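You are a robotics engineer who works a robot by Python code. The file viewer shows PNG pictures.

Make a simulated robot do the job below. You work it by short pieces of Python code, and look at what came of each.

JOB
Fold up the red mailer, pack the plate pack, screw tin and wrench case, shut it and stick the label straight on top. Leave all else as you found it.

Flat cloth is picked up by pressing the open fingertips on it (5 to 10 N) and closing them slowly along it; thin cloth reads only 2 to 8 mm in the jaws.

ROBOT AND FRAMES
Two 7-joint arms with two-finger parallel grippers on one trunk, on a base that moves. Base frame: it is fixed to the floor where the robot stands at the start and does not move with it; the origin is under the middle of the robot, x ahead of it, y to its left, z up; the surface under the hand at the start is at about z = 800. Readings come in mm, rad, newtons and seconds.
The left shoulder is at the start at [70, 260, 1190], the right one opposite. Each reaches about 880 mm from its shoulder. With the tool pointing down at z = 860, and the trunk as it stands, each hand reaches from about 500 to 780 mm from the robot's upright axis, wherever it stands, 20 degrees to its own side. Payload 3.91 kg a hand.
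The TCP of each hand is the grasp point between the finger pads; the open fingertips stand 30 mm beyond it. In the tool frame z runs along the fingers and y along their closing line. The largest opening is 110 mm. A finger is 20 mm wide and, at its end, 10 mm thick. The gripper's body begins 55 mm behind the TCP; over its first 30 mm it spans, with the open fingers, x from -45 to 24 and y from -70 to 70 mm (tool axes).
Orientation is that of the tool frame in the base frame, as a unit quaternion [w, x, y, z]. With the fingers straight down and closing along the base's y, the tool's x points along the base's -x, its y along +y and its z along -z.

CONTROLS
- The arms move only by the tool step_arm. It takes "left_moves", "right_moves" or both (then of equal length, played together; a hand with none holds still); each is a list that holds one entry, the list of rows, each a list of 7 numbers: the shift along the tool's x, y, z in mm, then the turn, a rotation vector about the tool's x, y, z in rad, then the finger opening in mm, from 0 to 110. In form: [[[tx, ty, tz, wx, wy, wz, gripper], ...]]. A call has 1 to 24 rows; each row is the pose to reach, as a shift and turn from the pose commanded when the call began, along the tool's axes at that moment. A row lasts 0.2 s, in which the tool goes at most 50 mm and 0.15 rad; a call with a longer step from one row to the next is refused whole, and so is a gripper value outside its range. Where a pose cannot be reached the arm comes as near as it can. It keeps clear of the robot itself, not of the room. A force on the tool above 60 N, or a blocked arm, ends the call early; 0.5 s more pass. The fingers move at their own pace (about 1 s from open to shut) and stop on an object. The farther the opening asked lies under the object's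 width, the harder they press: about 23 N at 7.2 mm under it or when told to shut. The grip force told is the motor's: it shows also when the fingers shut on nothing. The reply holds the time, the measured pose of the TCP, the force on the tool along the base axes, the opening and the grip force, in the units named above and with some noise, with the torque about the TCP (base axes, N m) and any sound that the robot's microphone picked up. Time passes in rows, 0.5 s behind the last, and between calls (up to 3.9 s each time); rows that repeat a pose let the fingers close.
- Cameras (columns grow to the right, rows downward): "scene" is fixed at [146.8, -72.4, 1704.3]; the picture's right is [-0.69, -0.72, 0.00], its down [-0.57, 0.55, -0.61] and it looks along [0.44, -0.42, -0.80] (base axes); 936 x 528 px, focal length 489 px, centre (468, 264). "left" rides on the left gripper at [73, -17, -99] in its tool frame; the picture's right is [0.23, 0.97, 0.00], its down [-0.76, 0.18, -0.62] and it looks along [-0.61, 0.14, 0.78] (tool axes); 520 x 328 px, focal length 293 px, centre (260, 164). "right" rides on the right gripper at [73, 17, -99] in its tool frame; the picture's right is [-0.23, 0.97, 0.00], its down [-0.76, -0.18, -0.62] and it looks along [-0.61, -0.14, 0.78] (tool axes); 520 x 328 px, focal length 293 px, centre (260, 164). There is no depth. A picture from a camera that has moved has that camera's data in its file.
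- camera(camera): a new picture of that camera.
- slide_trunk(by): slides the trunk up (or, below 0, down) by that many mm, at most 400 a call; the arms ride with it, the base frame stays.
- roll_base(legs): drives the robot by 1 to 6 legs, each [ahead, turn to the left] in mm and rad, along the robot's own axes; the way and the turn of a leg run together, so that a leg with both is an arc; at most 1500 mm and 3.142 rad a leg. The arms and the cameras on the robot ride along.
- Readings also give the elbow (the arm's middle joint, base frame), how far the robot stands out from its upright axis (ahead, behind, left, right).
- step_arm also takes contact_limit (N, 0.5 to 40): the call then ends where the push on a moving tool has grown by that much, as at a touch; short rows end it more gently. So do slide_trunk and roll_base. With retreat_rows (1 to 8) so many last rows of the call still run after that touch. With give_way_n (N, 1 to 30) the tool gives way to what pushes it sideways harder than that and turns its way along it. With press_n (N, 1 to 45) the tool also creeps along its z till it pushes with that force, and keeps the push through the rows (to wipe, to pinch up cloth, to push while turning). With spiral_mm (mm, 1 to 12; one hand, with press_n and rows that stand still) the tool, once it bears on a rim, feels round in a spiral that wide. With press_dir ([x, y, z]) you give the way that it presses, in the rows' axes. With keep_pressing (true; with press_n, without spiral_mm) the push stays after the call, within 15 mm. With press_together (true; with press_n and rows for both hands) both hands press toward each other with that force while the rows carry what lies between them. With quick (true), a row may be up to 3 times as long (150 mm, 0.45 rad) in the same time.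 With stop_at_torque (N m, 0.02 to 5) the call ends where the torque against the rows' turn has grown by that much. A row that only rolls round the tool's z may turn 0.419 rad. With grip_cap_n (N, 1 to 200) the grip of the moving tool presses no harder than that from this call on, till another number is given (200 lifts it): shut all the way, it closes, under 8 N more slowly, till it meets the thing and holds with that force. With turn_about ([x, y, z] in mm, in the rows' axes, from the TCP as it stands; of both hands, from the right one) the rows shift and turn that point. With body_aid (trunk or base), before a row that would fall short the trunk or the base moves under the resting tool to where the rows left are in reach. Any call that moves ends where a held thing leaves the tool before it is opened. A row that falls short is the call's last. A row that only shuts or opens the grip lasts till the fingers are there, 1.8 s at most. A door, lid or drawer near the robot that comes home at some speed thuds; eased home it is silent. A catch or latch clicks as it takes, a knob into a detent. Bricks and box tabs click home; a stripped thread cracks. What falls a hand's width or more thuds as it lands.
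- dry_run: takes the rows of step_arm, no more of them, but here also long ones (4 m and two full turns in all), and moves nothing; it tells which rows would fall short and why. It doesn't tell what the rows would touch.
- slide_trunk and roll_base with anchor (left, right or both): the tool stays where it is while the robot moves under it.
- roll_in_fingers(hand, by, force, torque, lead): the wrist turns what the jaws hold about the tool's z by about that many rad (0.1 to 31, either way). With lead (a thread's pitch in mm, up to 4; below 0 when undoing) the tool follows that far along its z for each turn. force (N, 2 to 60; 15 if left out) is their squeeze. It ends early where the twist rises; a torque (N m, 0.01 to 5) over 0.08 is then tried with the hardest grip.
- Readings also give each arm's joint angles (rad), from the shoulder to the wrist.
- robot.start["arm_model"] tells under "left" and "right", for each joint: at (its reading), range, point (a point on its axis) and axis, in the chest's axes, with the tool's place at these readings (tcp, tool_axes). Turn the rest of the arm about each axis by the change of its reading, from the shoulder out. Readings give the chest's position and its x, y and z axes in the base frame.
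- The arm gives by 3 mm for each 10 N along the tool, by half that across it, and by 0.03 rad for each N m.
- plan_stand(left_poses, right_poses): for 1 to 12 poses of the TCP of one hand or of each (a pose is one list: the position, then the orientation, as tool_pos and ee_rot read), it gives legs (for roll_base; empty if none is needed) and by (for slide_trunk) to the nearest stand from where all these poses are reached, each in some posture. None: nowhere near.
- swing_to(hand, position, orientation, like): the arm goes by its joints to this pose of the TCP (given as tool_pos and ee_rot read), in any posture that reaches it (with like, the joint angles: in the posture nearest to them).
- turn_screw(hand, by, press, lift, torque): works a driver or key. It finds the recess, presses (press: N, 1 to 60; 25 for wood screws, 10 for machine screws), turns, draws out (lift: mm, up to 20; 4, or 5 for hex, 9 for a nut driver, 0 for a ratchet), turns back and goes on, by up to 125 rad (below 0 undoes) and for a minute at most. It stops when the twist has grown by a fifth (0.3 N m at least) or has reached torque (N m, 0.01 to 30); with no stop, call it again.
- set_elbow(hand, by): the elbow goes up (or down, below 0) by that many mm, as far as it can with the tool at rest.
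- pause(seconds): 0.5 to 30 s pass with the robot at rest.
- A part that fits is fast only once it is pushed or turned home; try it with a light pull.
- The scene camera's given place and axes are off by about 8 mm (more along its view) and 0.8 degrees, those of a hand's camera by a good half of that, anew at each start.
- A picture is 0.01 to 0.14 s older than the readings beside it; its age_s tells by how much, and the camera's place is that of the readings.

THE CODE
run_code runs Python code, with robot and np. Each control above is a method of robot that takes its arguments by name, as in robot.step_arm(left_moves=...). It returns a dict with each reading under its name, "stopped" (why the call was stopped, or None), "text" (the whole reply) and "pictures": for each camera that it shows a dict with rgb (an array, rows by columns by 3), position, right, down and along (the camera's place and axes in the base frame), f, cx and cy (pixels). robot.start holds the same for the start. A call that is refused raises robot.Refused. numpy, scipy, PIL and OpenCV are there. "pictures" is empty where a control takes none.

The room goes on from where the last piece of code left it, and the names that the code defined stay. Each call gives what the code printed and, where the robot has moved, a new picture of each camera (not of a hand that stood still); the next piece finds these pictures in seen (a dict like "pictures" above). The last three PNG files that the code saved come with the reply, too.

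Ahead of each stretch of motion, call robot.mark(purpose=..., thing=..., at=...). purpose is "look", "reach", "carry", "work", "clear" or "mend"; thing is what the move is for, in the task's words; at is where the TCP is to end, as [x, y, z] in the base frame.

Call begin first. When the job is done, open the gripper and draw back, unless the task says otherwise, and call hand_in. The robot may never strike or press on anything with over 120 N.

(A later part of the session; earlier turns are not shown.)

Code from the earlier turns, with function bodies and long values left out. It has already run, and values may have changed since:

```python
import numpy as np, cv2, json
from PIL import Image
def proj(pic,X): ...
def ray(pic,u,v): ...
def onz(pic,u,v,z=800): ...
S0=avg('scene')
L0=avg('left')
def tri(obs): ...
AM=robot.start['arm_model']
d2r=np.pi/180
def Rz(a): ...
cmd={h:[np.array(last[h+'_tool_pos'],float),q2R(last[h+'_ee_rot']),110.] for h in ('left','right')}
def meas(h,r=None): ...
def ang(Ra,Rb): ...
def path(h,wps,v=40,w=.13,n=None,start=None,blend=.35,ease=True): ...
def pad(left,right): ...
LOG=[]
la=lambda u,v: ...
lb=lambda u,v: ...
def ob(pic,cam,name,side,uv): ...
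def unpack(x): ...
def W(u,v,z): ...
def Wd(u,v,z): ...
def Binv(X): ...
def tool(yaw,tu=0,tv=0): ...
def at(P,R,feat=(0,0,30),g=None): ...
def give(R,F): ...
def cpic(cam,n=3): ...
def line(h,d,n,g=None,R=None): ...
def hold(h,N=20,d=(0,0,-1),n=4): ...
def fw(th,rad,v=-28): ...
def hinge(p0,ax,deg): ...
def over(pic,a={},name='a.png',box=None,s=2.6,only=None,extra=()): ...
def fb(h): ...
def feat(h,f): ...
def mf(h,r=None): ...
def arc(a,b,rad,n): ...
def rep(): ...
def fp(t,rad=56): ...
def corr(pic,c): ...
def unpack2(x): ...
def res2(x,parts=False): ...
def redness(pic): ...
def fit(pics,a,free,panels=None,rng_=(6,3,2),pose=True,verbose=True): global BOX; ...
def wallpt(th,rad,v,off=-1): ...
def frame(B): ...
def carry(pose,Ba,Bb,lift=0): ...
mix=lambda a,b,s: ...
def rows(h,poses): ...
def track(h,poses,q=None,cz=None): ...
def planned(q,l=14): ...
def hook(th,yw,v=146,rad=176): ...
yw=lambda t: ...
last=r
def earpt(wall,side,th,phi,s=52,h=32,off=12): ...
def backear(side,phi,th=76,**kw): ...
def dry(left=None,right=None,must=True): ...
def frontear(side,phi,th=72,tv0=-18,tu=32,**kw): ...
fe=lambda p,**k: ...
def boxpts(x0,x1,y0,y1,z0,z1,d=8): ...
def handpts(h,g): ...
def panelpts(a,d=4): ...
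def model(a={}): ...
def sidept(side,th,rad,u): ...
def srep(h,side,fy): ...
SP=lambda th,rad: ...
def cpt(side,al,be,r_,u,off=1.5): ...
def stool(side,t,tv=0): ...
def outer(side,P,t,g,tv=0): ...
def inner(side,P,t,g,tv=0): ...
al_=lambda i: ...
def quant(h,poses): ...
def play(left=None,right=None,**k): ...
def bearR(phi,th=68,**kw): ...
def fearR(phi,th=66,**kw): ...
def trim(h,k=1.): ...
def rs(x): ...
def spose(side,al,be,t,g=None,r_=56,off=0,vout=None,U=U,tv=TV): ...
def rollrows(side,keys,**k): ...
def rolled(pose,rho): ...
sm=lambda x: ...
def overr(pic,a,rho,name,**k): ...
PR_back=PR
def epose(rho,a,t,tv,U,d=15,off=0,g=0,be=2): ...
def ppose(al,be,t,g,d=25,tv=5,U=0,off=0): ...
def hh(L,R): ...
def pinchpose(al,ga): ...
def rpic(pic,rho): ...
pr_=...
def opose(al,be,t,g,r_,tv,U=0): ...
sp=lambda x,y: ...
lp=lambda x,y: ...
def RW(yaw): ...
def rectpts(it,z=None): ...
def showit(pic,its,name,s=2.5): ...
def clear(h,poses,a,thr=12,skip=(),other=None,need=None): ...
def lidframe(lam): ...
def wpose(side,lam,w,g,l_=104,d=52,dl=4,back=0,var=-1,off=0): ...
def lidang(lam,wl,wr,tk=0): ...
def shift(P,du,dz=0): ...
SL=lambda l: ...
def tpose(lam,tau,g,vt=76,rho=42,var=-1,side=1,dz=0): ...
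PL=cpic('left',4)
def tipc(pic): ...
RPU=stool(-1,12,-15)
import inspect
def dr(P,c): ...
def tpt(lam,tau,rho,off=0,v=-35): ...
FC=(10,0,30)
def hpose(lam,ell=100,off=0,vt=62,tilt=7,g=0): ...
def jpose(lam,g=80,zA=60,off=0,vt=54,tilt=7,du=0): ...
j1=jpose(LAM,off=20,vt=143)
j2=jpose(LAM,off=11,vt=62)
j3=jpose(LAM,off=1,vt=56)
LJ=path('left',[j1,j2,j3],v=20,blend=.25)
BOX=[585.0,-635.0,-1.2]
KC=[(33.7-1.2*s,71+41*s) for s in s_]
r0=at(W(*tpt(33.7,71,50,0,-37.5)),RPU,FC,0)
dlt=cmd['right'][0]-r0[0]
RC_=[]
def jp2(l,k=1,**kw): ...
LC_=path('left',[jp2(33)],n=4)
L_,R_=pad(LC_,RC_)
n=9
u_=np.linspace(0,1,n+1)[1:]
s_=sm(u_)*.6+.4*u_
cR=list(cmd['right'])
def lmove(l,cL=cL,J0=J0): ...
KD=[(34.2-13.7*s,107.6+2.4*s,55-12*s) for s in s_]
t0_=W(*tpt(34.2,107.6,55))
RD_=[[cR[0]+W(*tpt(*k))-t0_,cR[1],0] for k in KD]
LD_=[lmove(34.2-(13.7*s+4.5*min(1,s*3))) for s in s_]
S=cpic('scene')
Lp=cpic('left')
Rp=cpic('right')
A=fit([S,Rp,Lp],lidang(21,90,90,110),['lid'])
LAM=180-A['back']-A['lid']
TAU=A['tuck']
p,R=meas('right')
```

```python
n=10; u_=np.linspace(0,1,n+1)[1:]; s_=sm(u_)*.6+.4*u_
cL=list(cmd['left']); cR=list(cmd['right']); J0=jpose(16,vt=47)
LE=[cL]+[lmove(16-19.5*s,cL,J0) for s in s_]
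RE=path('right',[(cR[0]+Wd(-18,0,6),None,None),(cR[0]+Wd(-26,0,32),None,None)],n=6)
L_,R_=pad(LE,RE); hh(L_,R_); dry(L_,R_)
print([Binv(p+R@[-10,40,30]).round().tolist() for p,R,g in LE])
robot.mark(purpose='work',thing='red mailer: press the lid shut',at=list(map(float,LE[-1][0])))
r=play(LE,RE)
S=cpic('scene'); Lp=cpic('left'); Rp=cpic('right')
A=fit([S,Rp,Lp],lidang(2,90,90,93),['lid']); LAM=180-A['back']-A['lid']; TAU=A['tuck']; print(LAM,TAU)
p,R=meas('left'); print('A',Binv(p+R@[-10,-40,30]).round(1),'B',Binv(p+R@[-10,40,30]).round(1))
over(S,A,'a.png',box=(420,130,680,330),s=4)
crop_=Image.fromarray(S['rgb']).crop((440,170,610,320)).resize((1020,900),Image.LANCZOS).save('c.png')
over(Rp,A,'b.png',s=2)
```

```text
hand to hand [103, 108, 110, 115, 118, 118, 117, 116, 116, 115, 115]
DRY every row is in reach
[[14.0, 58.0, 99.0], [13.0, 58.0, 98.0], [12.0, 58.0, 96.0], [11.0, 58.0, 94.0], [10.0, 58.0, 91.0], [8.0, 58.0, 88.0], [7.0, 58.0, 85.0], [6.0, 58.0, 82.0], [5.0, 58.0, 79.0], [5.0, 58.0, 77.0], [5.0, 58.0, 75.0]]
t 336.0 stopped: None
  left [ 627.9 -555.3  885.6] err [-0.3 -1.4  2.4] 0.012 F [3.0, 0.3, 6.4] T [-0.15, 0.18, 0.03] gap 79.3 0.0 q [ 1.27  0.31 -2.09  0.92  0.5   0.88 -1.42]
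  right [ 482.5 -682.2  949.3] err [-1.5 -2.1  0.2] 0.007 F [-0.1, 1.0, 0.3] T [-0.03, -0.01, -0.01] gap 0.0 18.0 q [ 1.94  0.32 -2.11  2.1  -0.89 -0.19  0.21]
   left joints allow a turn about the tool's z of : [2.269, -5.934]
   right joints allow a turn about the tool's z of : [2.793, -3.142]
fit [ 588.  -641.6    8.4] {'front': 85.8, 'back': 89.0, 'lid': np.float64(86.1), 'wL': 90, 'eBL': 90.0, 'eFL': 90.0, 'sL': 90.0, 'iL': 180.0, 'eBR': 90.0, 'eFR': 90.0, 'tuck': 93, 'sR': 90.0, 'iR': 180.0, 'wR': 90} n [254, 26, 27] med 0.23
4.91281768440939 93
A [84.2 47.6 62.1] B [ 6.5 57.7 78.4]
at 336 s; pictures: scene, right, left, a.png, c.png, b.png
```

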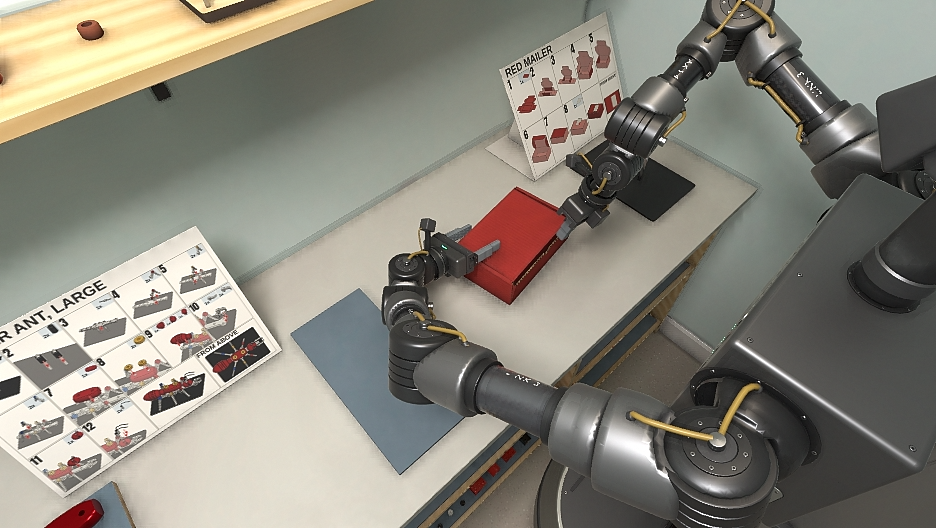

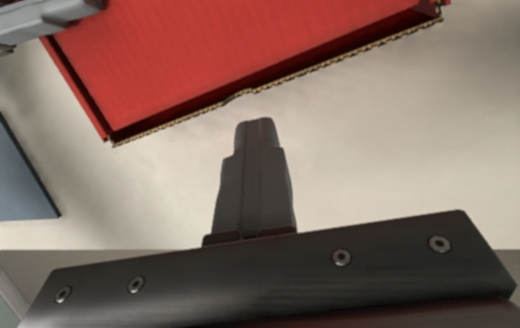

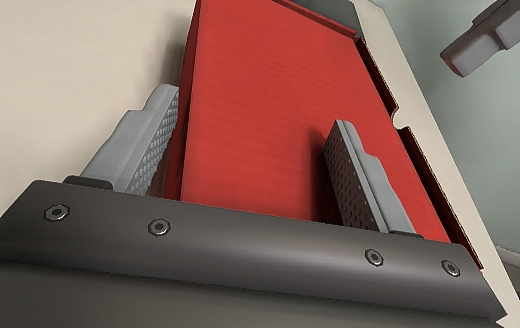

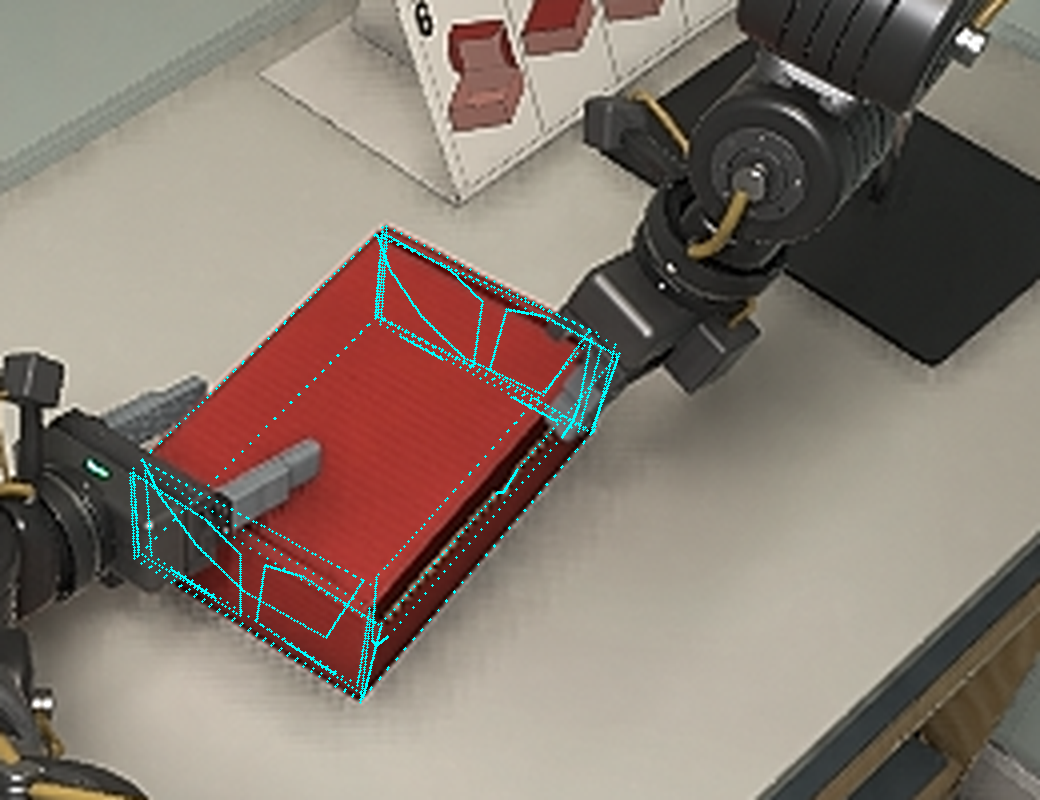

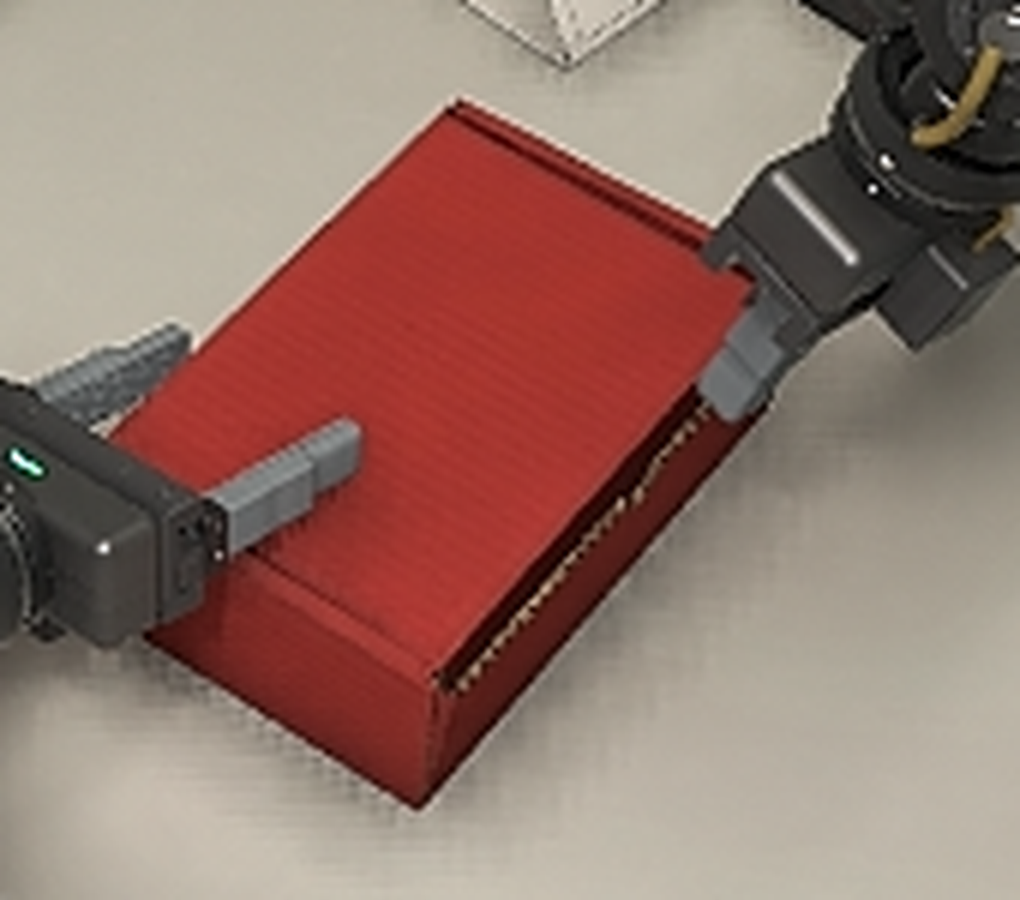

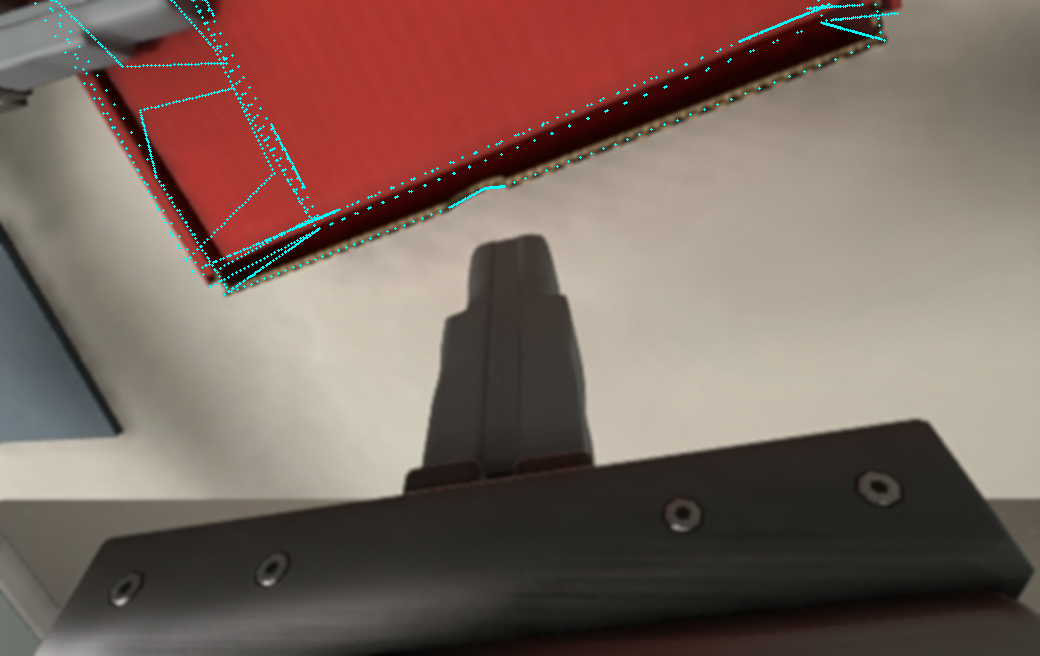

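```python
Image.fromarray(L0['rgb']).resize((1300,820),Image.LANCZOS).save('a.png')
Image.fromarray(L0['rgb']).crop((440,268,520,328)).resize((1120,840),Image.BICUBIC).save('b.png')
Image.fromarray(S0['rgb']).save('c.png')
print({k:np.round(v,2) for k,v in L0.items() if k not in('rgb',)})
for r in LOG[:6]:
    print({k:r[k] for k in r if k in('t','left_tool_pos','right_tool_pos','left_ee_rot','right_ee_rot','left_elbow','right_elbow') or 'stands' in k or 'base' in k})
print(last['text'])
```

```text
{'position': array([ 305.9,  -93.2, 1126.6]), 'right': array([-0.23,  0.97, -0.  ]), 'down': array([0.76, 0.18, 0.62]), 'along': array([ 0.61,  0.14, -0.78]), 'f': np.float64(293.4), 'cx': np.float64(260.0), 'cy': np.float64(164.0), 'age_s': np.float64(0.05)}
{'t': 23.6, 'left_tool_pos': [582.7, -550.9, 841.0], 'left_ee_rot': [0.232, 0.609, 0.733, -0.193], 'left_elbow': [422.0, -224.3, 1147.3], 'right_tool_pos': [452.5, -681.9, 847.0], 'right_ee_rot': [-0.016, 0.771, -0.636, 0.015], 'right_elbow': [440.8, -876.5, 1246.0], 'stands out': [642.0, 284.0, 438.0, 367.0]}
{'t': 26.2, 'left_tool_pos': [580.1, -551.5, 832.3], 'left_ee_rot': [0.232, 0.609, 0.734, -0.192], 'left_elbow': [423.9, -223.7, 1145.2], 'right_tool_pos': [452.4, -681.9, 847.4], 'right_ee_rot': [-0.016, 0.771, -0.636, 0.015], 'right_elbow': [440.8, -876.5, 1246.0], 'stands out': [641.0, 284.0, 436.0, 367.0]}
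{'t': 28.3, 'left_tool_pos': [579.9, -551.3, 832.0], 'left_ee_rot': [0.233, 0.609, 0.733, -0.193], 'left_elbow': [420.3, -225.9, 1142.5], 'right_tool_pos': [458.7, -681.5, 836.2], 'right_ee_rot': [-0.015, 0.771, -0.637, 0.015], 'right_elbow': [441.9, -876.0, 1234.0], 'stands out': [640.0, 284.0, 436.0, 364.0]}
{'t': 31.1, 'left_tool_pos': [581.9, -552.3, 833.5], 'left_ee_rot': [0.231, 0.609, 0.734, -0.192], 'left_elbow': [421.5, -225.7, 1143.4], 'right_tool_pos': [457.8, -683.2, 832.6], 'right_ee_rot': [-0.016, 0.771, -0.637, 0.015], 'right_elbow': [441.9, -876.3, 1231.6], 'stands out': [642.0, 284.0, 436.0, 365.0]}
{'t': 32.0, 'left_tool_pos': [581.8, -552.0, 833.1], 'left_ee_rot': [0.235, 0.609, 0.732, -0.195], 'left_elbow': [421.3, -227.9, 1138.8], 'right_tool_pos': [457.9, -682.3, 832.2], 'right_ee_rot': [-0.017, 0.77, -0.637, 0.017], 'right_elbow': [442.8, -874.6, 1234.1], 'stands out': [641.0, 284.0, 436.0, 364.0]}
{'t': 35.1, 'left_tool_pos': [581.8, -552.0, 833.0], 'left_ee_rot': [0.235, 0.609, 0.732, -0.195], 'left_elbow': [422.4, -225.3, 1138.7], 'right_tool_pos': [462.2, -679.9, 832.6], 'right_ee_rot': [-0.017, 0.771, -0.637, 0.015], 'right_elbow': [443.2, -874.2, 1233.7], 'stands out': [641.0, 284.0, 437.0, 362.0]}
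t: 336.0
left_tool_pos: [627.9, -555.3, 885.6]
left_ee_rot: [0.499, 0.594, -0.493, 0.395]
left_force: [3.0, 0.3, 6.4]
left_ft_torque: [-0.15, 0.18, 0.03]
left_finger_gap: 79.3
left_grasp_force: 0.0
left_joint angles: [1.267, 0.307, -2.094, 0.918, 0.496, 0.881, -1.424]
left_elbow: [408.5, -233.8, 1072.5]
right_tool_pos: [482.5, -682.2, 949.3]
right_ee_rot: [-0.1, 0.986, -0.027, 0.129]
right_force: [-0.1, 1.0, 0.3]
right_ft_torque: [-0.03, -0.01, -0.01]
right_finger_gap: 0.0
right_grasp_force: 18.0
right_joint angles: [1.939, 0.316, -2.107, 2.101, -0.894, -0.187, 0.206]
right_elbow: [417.3, -937.3, 1316.6]
left joints allow a turn about the tool's z of: [2.269, -5.934]
right joints allow a turn about the tool's z of: [2.793, -3.142]
trunk travel left (down, up): [-710.0, 230.0]
robot x, y, heading: [-6.9, -589.0, 0.014]
stands out: [699.0, 284.0, 431.0, 425.0]
chest position: [-5.9, -587.6, 1200.1]
chest axes: [[0.9999, 0.0122, 0.0002], [-0.0122, 0.9999, 0.0], [-0.0002, 0.0, 1.0]]
at 336 s; pictures: a.png, b.png, c.png
```

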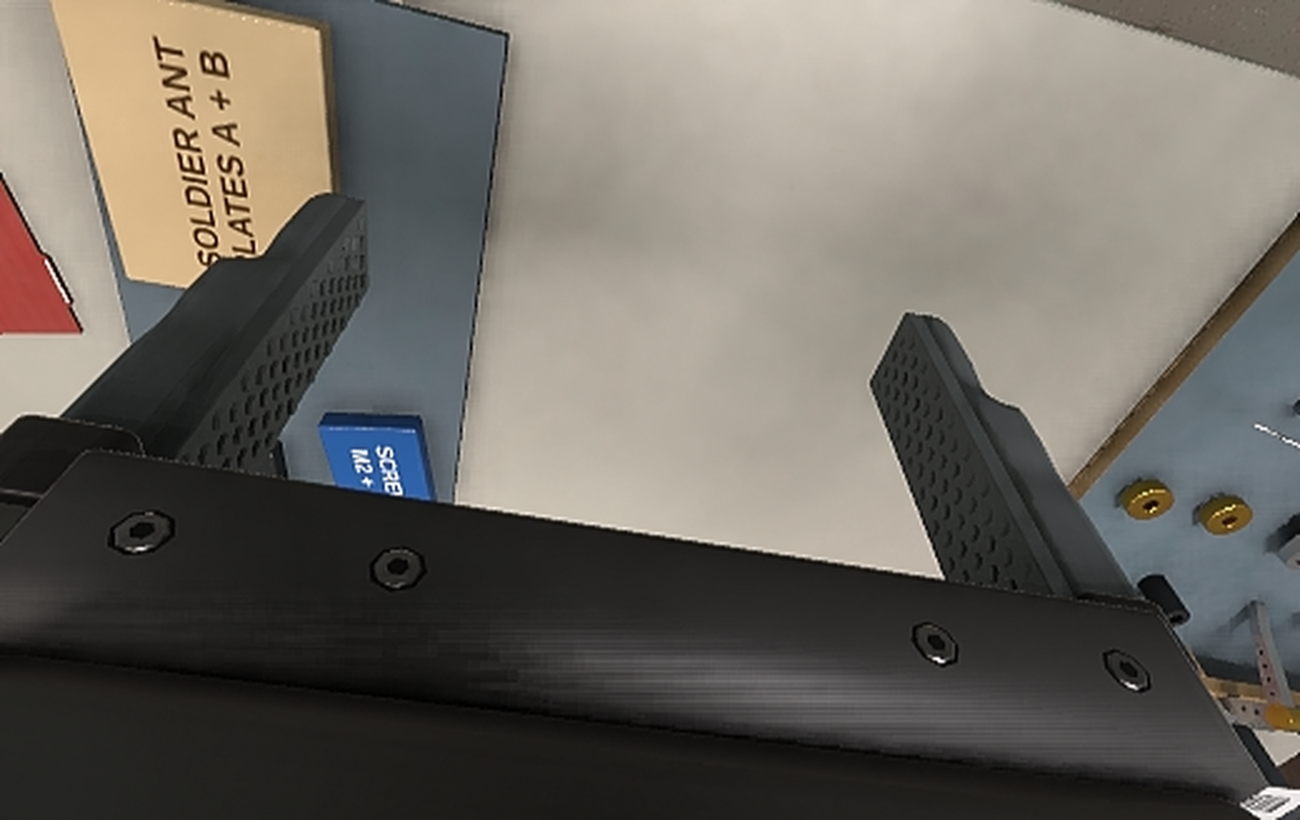

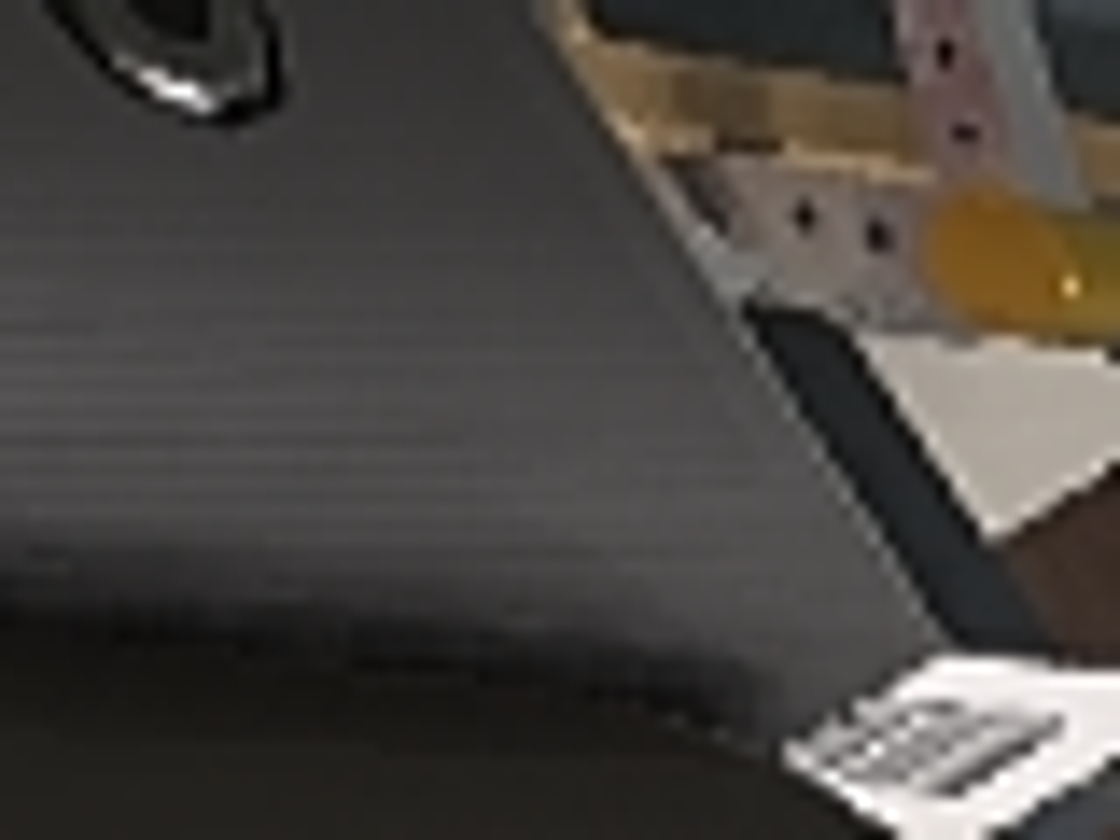

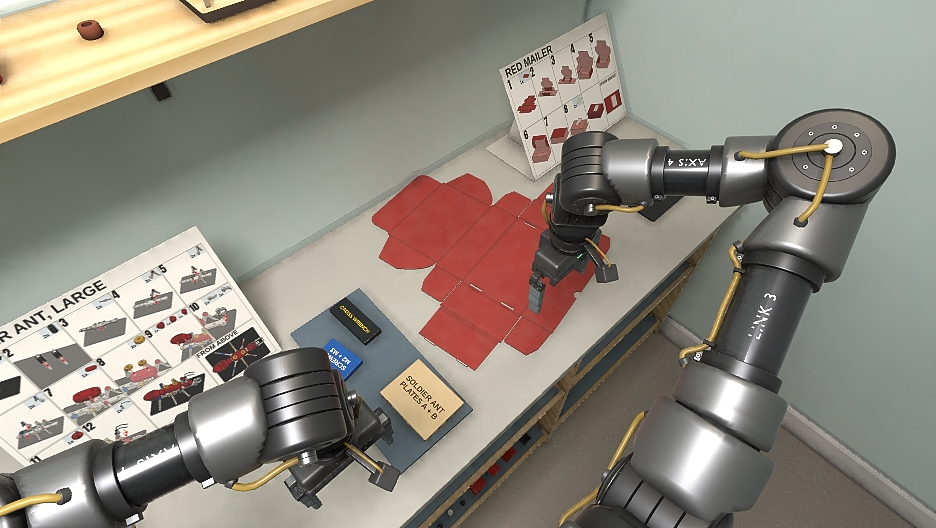

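```python
cL=list(cmd['left'])
LF=path('left',[(cL[0]+Wd(5,0,14),None,None),(cL[0]+Wd(2,8,55),None,None)],n=6)
dry(LF,None)
robot.mark(purpose='clear',thing='red mailer (shut)',at=list(map(float,LF[-1][0])))
r=play(LF)
S=cpic('scene'); Lp=cpic('left'); Rp=cpic('right')
A=lidang(0,90,90,90)
over(S,A,'a.png',box=(440,170,610,320),s=6,only=('lid','front','back','sL','sR'))
over(Rp,A,'b.png',s=2,only=('lid','front','back','sL','sR'))
over(Lp,A,'c.png',s=2,only=('lid','front','back','sL','sR'))
```

```text
DRY every row is in reach
t 337.6 stopped: None
  left [ 628.9 -546.6  938.5] err [-0.1 -0.9  0.3] 0.009 F [-0.1, 0.4, -0.7] T [0.03, 0.0, -0.01] gap 79.9 0.0 q [ 1.39  0.38 -2.12  1.08  0.47  0.83 -1.4 ]
  right [ 482.8 -682.2  949.1] err [-1.2 -2.1 -0. ] 0.007 F [-0.7, -0.2, 0.2] T [0.0, 0.04, 0.01] gap 0.0 18.0 q [ 1.94  0.32 -2.11  2.1  -0.89 -0.19  0.21]
   left joints allow a turn about the tool's z of : [1.92, -5.76]
at 338 s; pictures: scene, left, a.png, b.png, c.png
```

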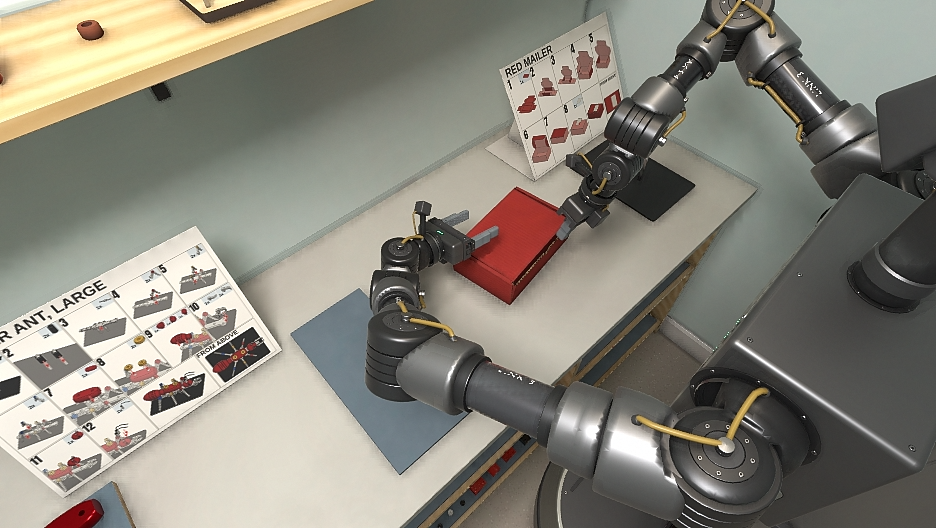

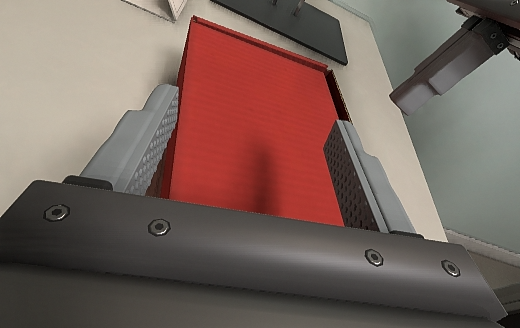

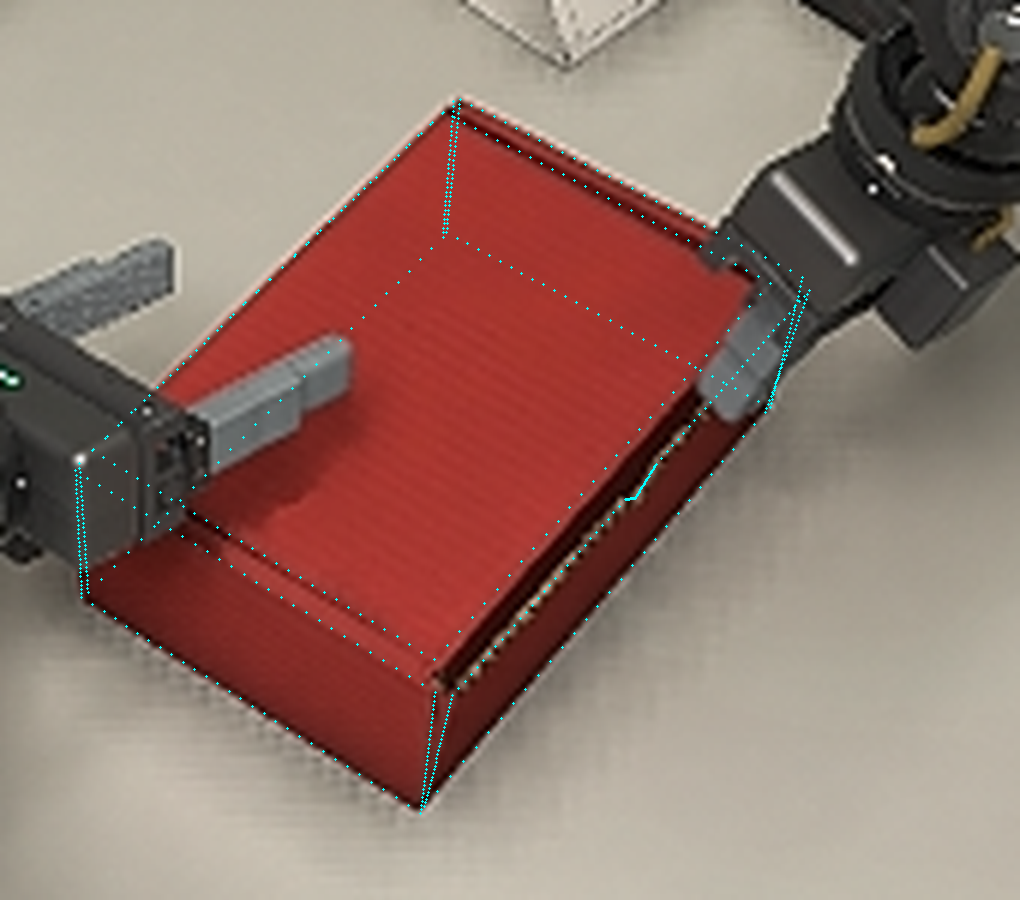

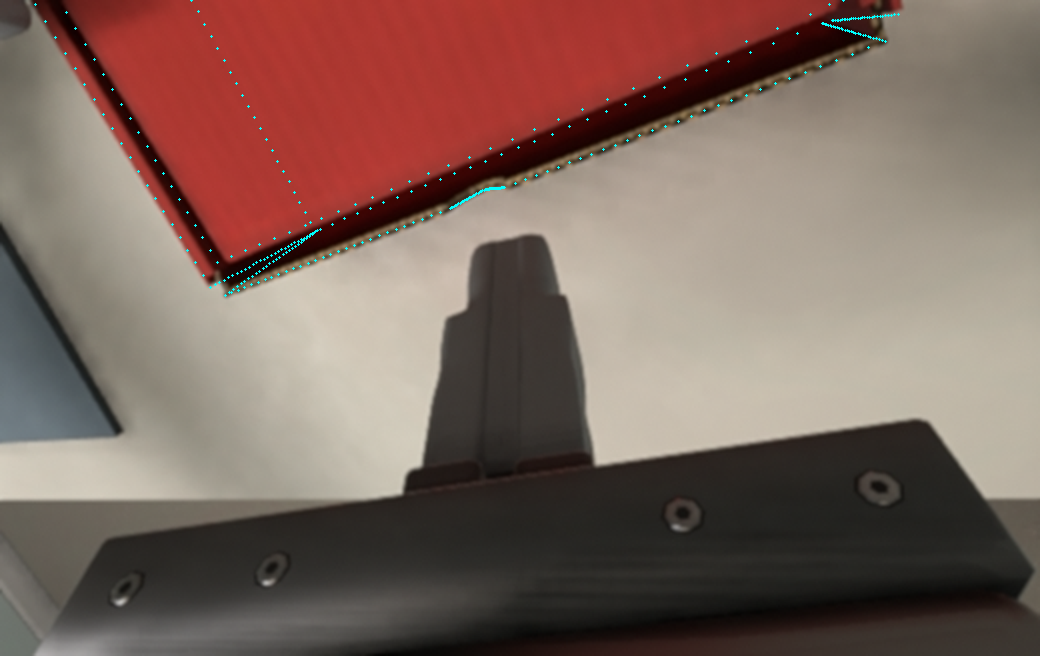

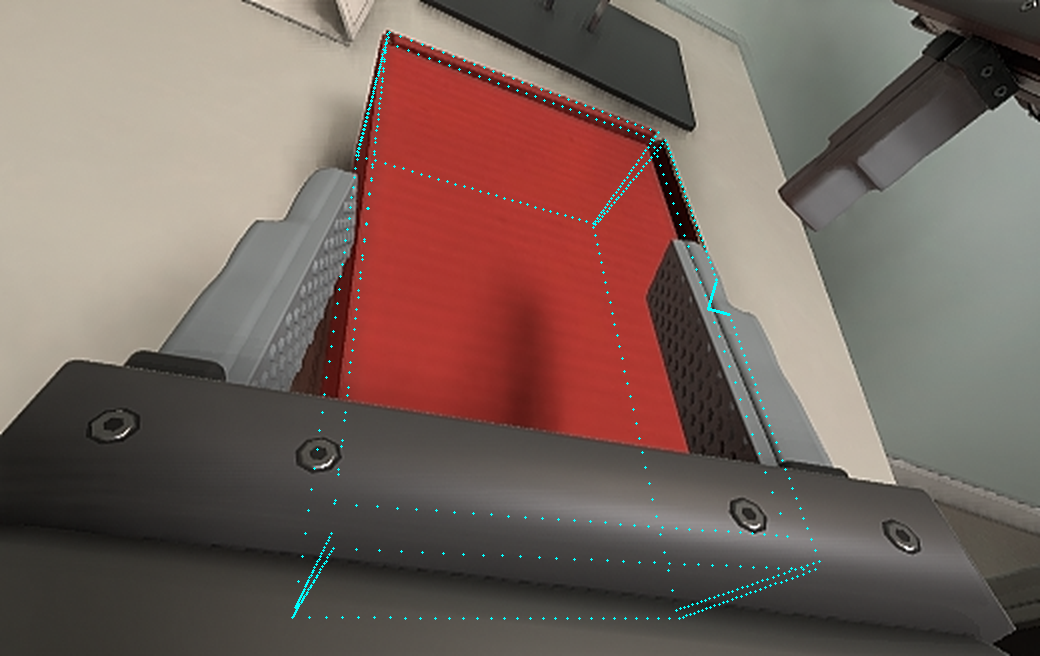

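```python
BOXS=list(BOX)
c=np.array([770,-1075,900.])
cand=[]
for k,v in list(globals().items()):
    if isinstance(v,dict) and 'rgb' in v and 'position' in v:
        d=(c-v['position'])@v['along']
        if d>0:
            q=proj(v,c[None])[0]
            if 0<q[0]<v['rgb'].shape[1] and 0<q[1]<v['rgb'].shape[0]: cand.append((round(d/v['f'],2),k,q.round()))
print(sorted(cand,key=lambda x:x[0]))
S8=cpic('scene',8)
Image.fromarray(S8['rgb']).crop((520,80,640,170)).resize((1200,900),Image.LANCZOS).save('a.png')
k=sorted(cand,key=lambda x:x[0])[0][1]; Image.fromarray(globals()[k]['rgb']).resize((1300,820),Image.LANCZOS).save('b.png')
```

```text
[(np.float64(2.18), 'L4', array([249., 264.])), (np.float64(2.22), 'Lf', array([248., 257.])), (np.float64(2.39), 'L3', array([234., 305.])), (np.float64(2.7), 'ps', array([575., 101.])), (np.float64(2.73), 'S0', array([574., 109.])), (np.float64(2.73), 'S1', array([574., 109.])), (np.float64(2.73), 'S2', array([574., 109.])), (np.float64(2.73), 'S3', array([574., 109.])), (np.float64(2.76), 'S5', array([575., 109.])), (np.float64(2.76), 'PS', array([575., 109.])), (np.float64(2.76), 'PS0', array([575., 109.])), (np.float64(2.76), 'PS2', array([575., 109.])), (np.float64(2.76), 'S', array([575., 109.]))]
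at 338 s; pictures: a.png, b.png
```

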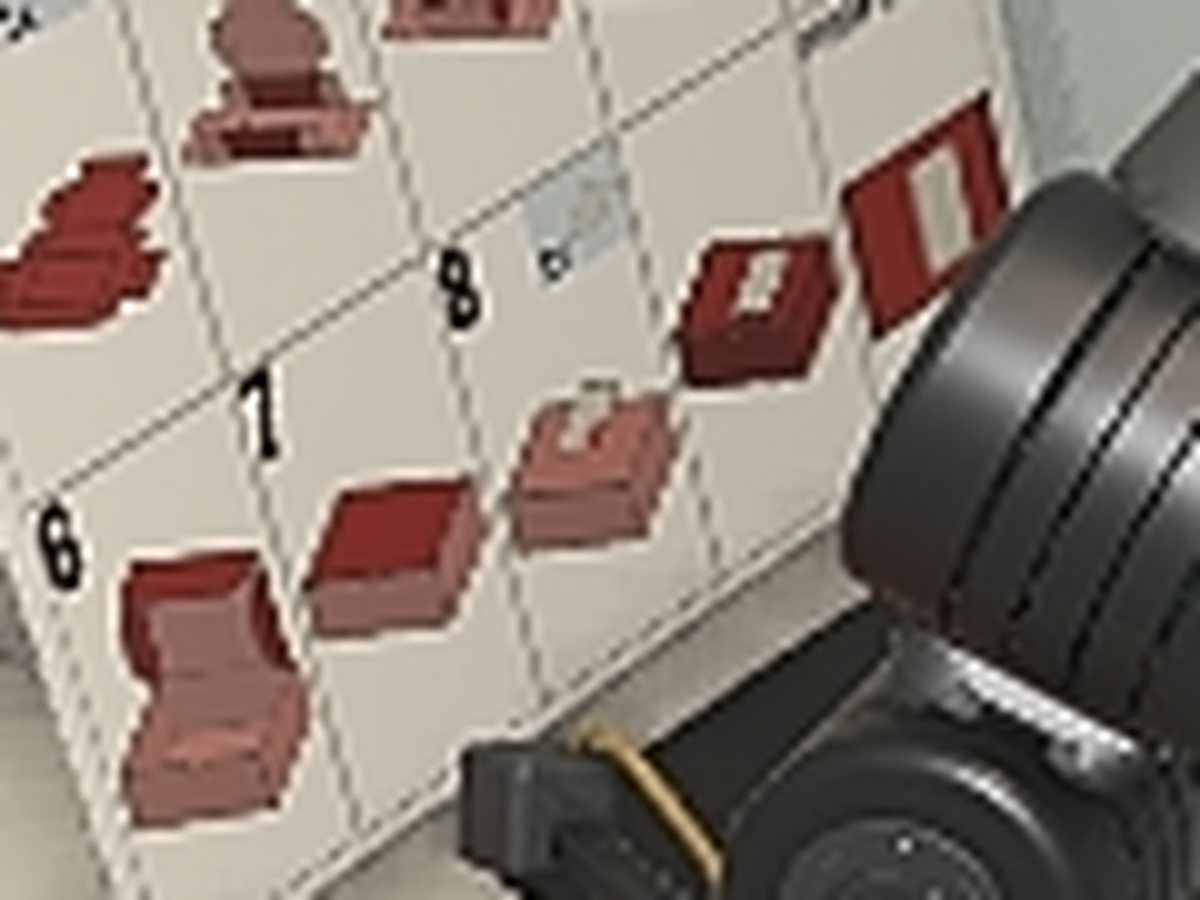

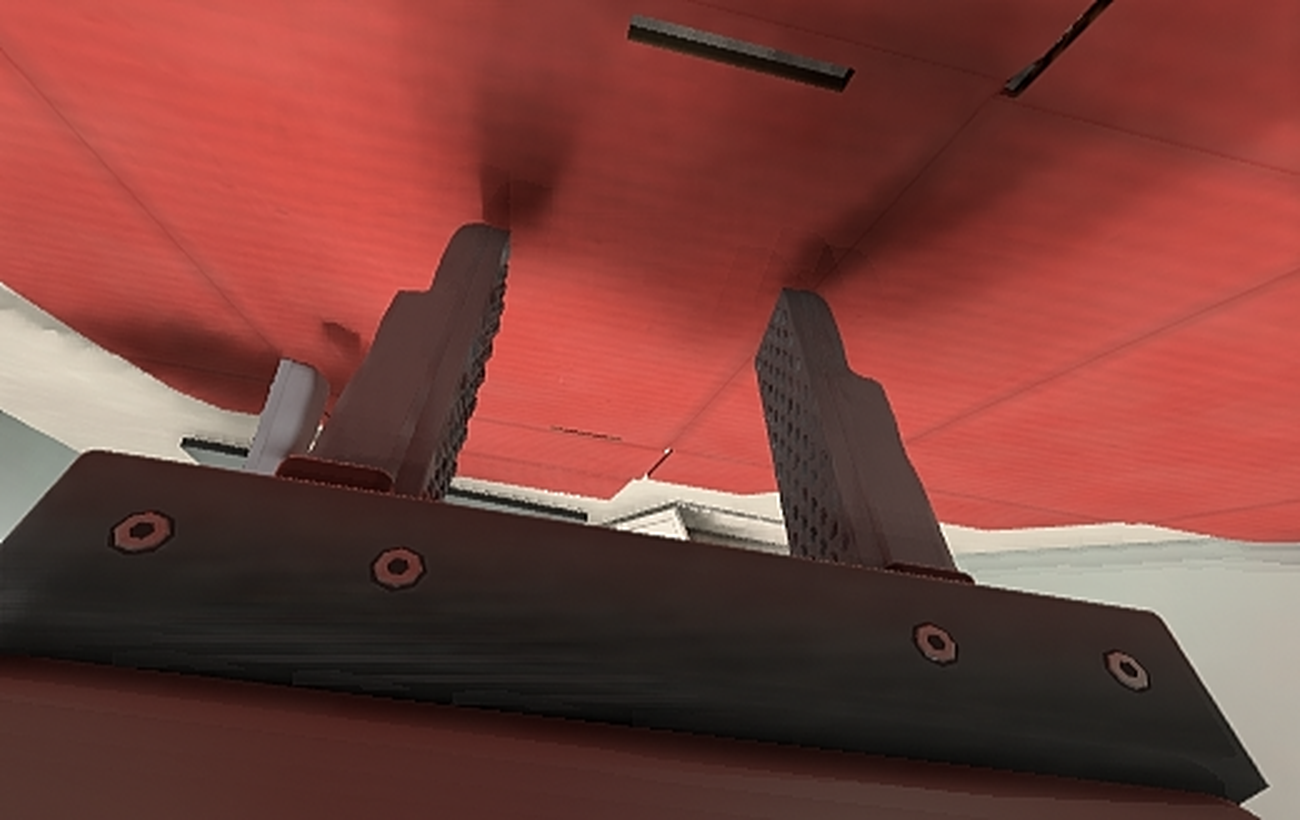

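```python
def base(r=None):
    return np.array((r or last)['robot x, y, heading'],float)
def rel(X):
    b=base(); return Rz(-b[2]/d2r)@(np.array(X,float)-[b[0],b[1],0])
def wrl(X):
    b=base(); return Rz(b[2]/d2r)@np.array(X,float)+[b[0],b[1],0]
def zx(z,x):
    z=np.array(z,float); z/=np.linalg.norm(z); x=np.array(x,float); x=x-z*(x@z); x/=np.linalg.norm(x); return np.c_[x,np.cross(z,x),z]
for P_,zdir in (((480,20,1080),(0,-1,-.15)),((450,-20,1100),(0,-1,-.15)),((480,-20,1100),(.25,-1,-.15)),((420,-40,1100),(.1,-1,-.15))):
    LT=path('left',[(wrl(P_),zx(zdir,(0,0,1)),80)],v=35)
    tr=track('left',LT); print(P_,len(LT),[round(float(x[1]),2) for x in tr],rel(tr[-1][2][3]).round(),tr[-1][0].round(2))
for P_ in ((450,-300,1080),(480,-280,1060),(500,-300,1050)):
    RT=path('right',[(wrl(P_),None,None)],v=35)
    tr=track('right',RT); print(P_,len(RT),[round(float(x[1]),2) for x in tr],rel(tr[-1][2][3]).round(),tr[-1][0].round(2))
print(AM['right']['range'],AM['left']['range'])
```

```text
(480, 20, 1080) 9 [0.44, 0.43, 0.43, 0.44, 0.45, 0.47, 0.5, 0.52, 0.5] [ 381.  481. 1213.] [ 1.66  0.69 -2.02  2.01  0.2   0.28 -1.72]
(450, -20, 1100) 10 [0.44, 0.43, 0.43, 0.44, 0.46, 0.49, 0.51, 0.51, 0.44, 0.41] [ 396.  458. 1221.] [ 1.67  0.62 -1.98  2.11  0.18  0.12 -1.69]
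(480, -20, 1100) 9 [0.44, 0.43, 0.44, 0.45, 0.48, 0.51, 0.48, 0.39, 0.36] [ 397.  457. 1216.] [ 1.66  0.62 -1.97  2.15  0.21 -0.18 -1.68]
(420, -40, 1100) 11 [0.44, 0.43, 0.43, 0.45, 0.47, 0.49, 0.52, 0.46, 0.36, 0.3, 0.27] [ 403.  446. 1210.] [ 1.64  0.59 -1.94  2.25  0.17 -0.16 -1.71]
(450, -300, 1080) 9 [0.39, 0.34, 0.29, 0.25, 0.22, 0.21, 0.2, 0.21, 0.21] [ 255. -552. 1355.] [ 2.33  0.95 -2.08  2.3  -1.12  0.18 -0.15]
(480, -280, 1060) 9 [0.4, 0.36, 0.33, 0.31, 0.29, 0.28, 0.29, 0.29, 0.3] [ 289. -530. 1350.] [ 2.23  0.87 -2.08  2.21 -1.07  0.12 -0.16]
(500, -300, 1050) 9 [0.4, 0.37, 0.35, 0.34, 0.33, 0.34, 0.36, 0.38, 0.39] [ 289. -537. 1337.] [ 2.19  0.9  -2.09  2.13 -1.07  0.13 -0.27]
[[-1.15192, 2.96706], [-0.40143, 2.56563], [-2.56563, 2.56563], [0.03491, 2.51327], [-1.46608, 1.46608], [-2.00713, 2.00713], [-3.00197, 3.00197]] [[-1.15192, 2.96706], [-0.40143, 2.56563], [-2.56563, 2.56563], [0.03491, 2.51327], [-1.46608, 1.46608], [-2.00713, 2.00713], [-3.00197, 3.00197]]
at 338 s; pictures: none, as the robot has not moved
```

```python
out=[]
allp=[(k,v) for k,v in list(globals().items()) if isinstance(v,dict) and 'rgb' in v and 'position' in v and v['f']<400]
for i,r in enumerate(LOG):
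    for cam,v in r.get('pictures',{}).items():
        if cam!='scene': allp.append((f'LOG{i}{cam}',v))
for k,v in allp:
    sc=0
    for X in ([-700,y,z] for y in range(-1200,1000,200) for z in (0,400,800,1200)):
        X=np.array(X,float); d=(X-v['position'])@v['along']
        if d>50:
            q=proj(v,X[None])[0]
            if 0<q[0]<520 and 0<q[1]<200: sc+=1
    if sc: out.append((sc,k,v))
out.sort(key=lambda x:-x[0]); print([(s,k) for s,k,v in out][:40],len(allp))
ims=[v['rgb'] for s,k,v in out[:6]]
while len(ims)<6: ims.append(np.zeros_like(ims[0]))
Image.fromarray(np.vstack([np.hstack(ims[i:i+2]) for i in (0,2,4)])).save('a.png')
for s,k,v in out[:6]: print(k,v['position'].round(),np.round(v['along'],2))
```

```text
[(13, 'PR_back'), (12, 'pr_'), (2, 'R3'), (1, 'PL')] 20
PR_back [  571. -1018.   971.] [-0.73  0.39 -0.56]
pr_ [ 579. -906.  985.] [-0.7   0.43 -0.57]
R3 [ 458. -737. 1079.] [ 0.02  0.62 -0.78]
PL [ 577. -369.  959.] [-0.33 -0.77  0.55]
at 338 s; pictures: a.png
```

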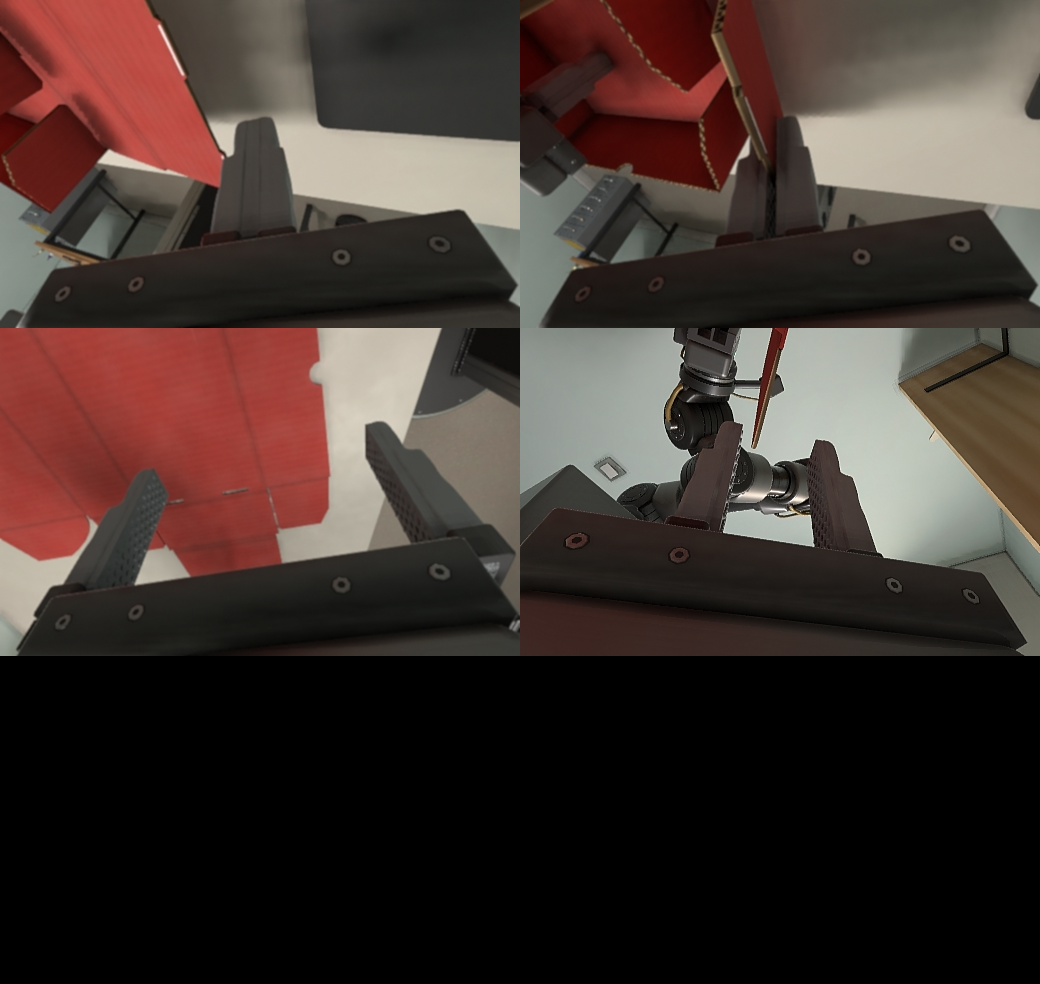

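```python
Image.fromarray(PL['rgb']).crop((370,40,470,150)).resize((900,990),Image.BICUBIC).save('a.png')
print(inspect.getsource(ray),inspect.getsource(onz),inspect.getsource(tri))
for uv in ((410,111),(414,102),(378,57),(520,213)):
    d=ray(PL,uv); d=d[1] if isinstance(d,tuple) else d
    print(uv,[(PL['position']+d*(z-PL['position'][2])/d[2]).round() for z in (1370,1390,1410)])
Image.fromarray(PR_back['rgb']).crop((0,150,200,290)).resize((1200,840),Image.BICUBIC).save('b.png')
Image.fromarray(pr_['rgb']).crop((0,150,200,290)).resize((1200,840),Image.BICUBIC).save('c.png')
for uv in ((104,172),(144,213)):
    print([onz(PR_back,uv,z).round() for z in (0,)])
```

```text
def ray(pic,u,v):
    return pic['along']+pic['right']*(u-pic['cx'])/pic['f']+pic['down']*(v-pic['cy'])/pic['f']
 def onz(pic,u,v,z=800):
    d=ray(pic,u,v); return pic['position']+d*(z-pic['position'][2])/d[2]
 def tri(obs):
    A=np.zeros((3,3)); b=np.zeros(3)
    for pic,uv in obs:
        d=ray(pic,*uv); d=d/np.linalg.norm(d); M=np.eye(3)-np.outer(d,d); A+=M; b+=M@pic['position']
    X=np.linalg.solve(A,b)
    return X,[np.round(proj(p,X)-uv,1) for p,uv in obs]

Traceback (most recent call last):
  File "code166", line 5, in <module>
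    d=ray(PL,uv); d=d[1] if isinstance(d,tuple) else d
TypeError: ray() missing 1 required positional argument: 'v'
at 338 s; pictures: a.png
```

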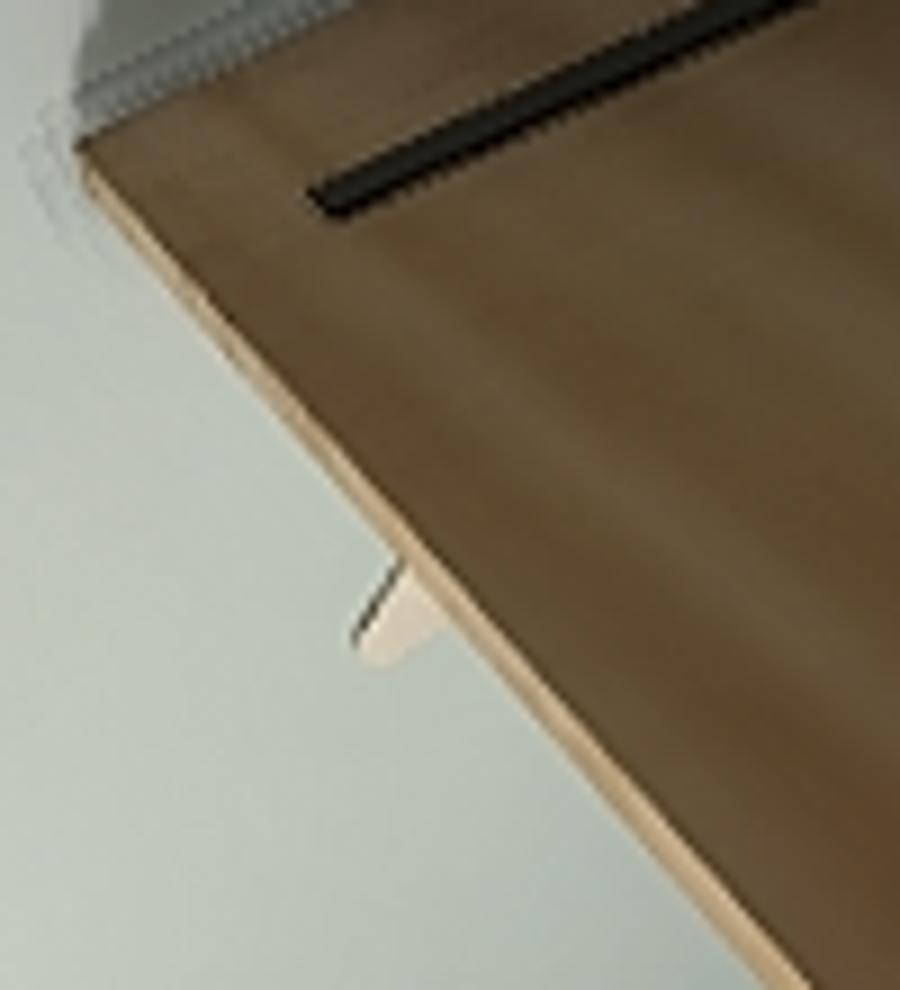

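```python
for uv in ((410,111),(414,102),(378,57),(520,213)):
    print(uv,[onz(PL,*uv,z).round() for z in (1370,1390,1410,1500)])
Image.fromarray(PR_back['rgb']).crop((0,150,200,290)).resize((1200,840),Image.BICUBIC).save('b.png')
Image.fromarray(pr_['rgb']).crop((0,150,200,290)).resize((1200,840),Image.BICUBIC).save('c.png')
for uv in ((104,172),(144,213)):
    print(uv,onz(PR_back,*uv,0).round())
Image.fromarray(S8['rgb']).crop((0,0,420,150)).resize((1260,450),Image.LANCZOS).save('a.png')
```

```text
(410, 111) [array([ 683., -919., 1370.]), array([ 688., -946., 1390.]), array([ 694., -973., 1410.]), array([  717., -1093.,  1500.])]
(414, 102) [array([ 700., -944., 1370.]), array([ 706., -972., 1390.]), array([ 712., -999., 1410.]), array([  739., -1125.,  1500.])]
(378, 57) [array([  697., -1212.,  1370.]), array([  703., -1253.,  1390.]), array([  709., -1294.,  1410.]), array([  735., -1478.,  1500.])]
(520, 213) [array([ 719., -629., 1370.]), array([ 726., -642., 1390.]), array([ 733., -655., 1410.]), array([ 764., -712., 1500.])]
(104, 172) [-1048.  1278.     0.]
(144, 213) [-1766.  1306.     0.]
at 338 s; pictures: b.png, c.png, a.png
```

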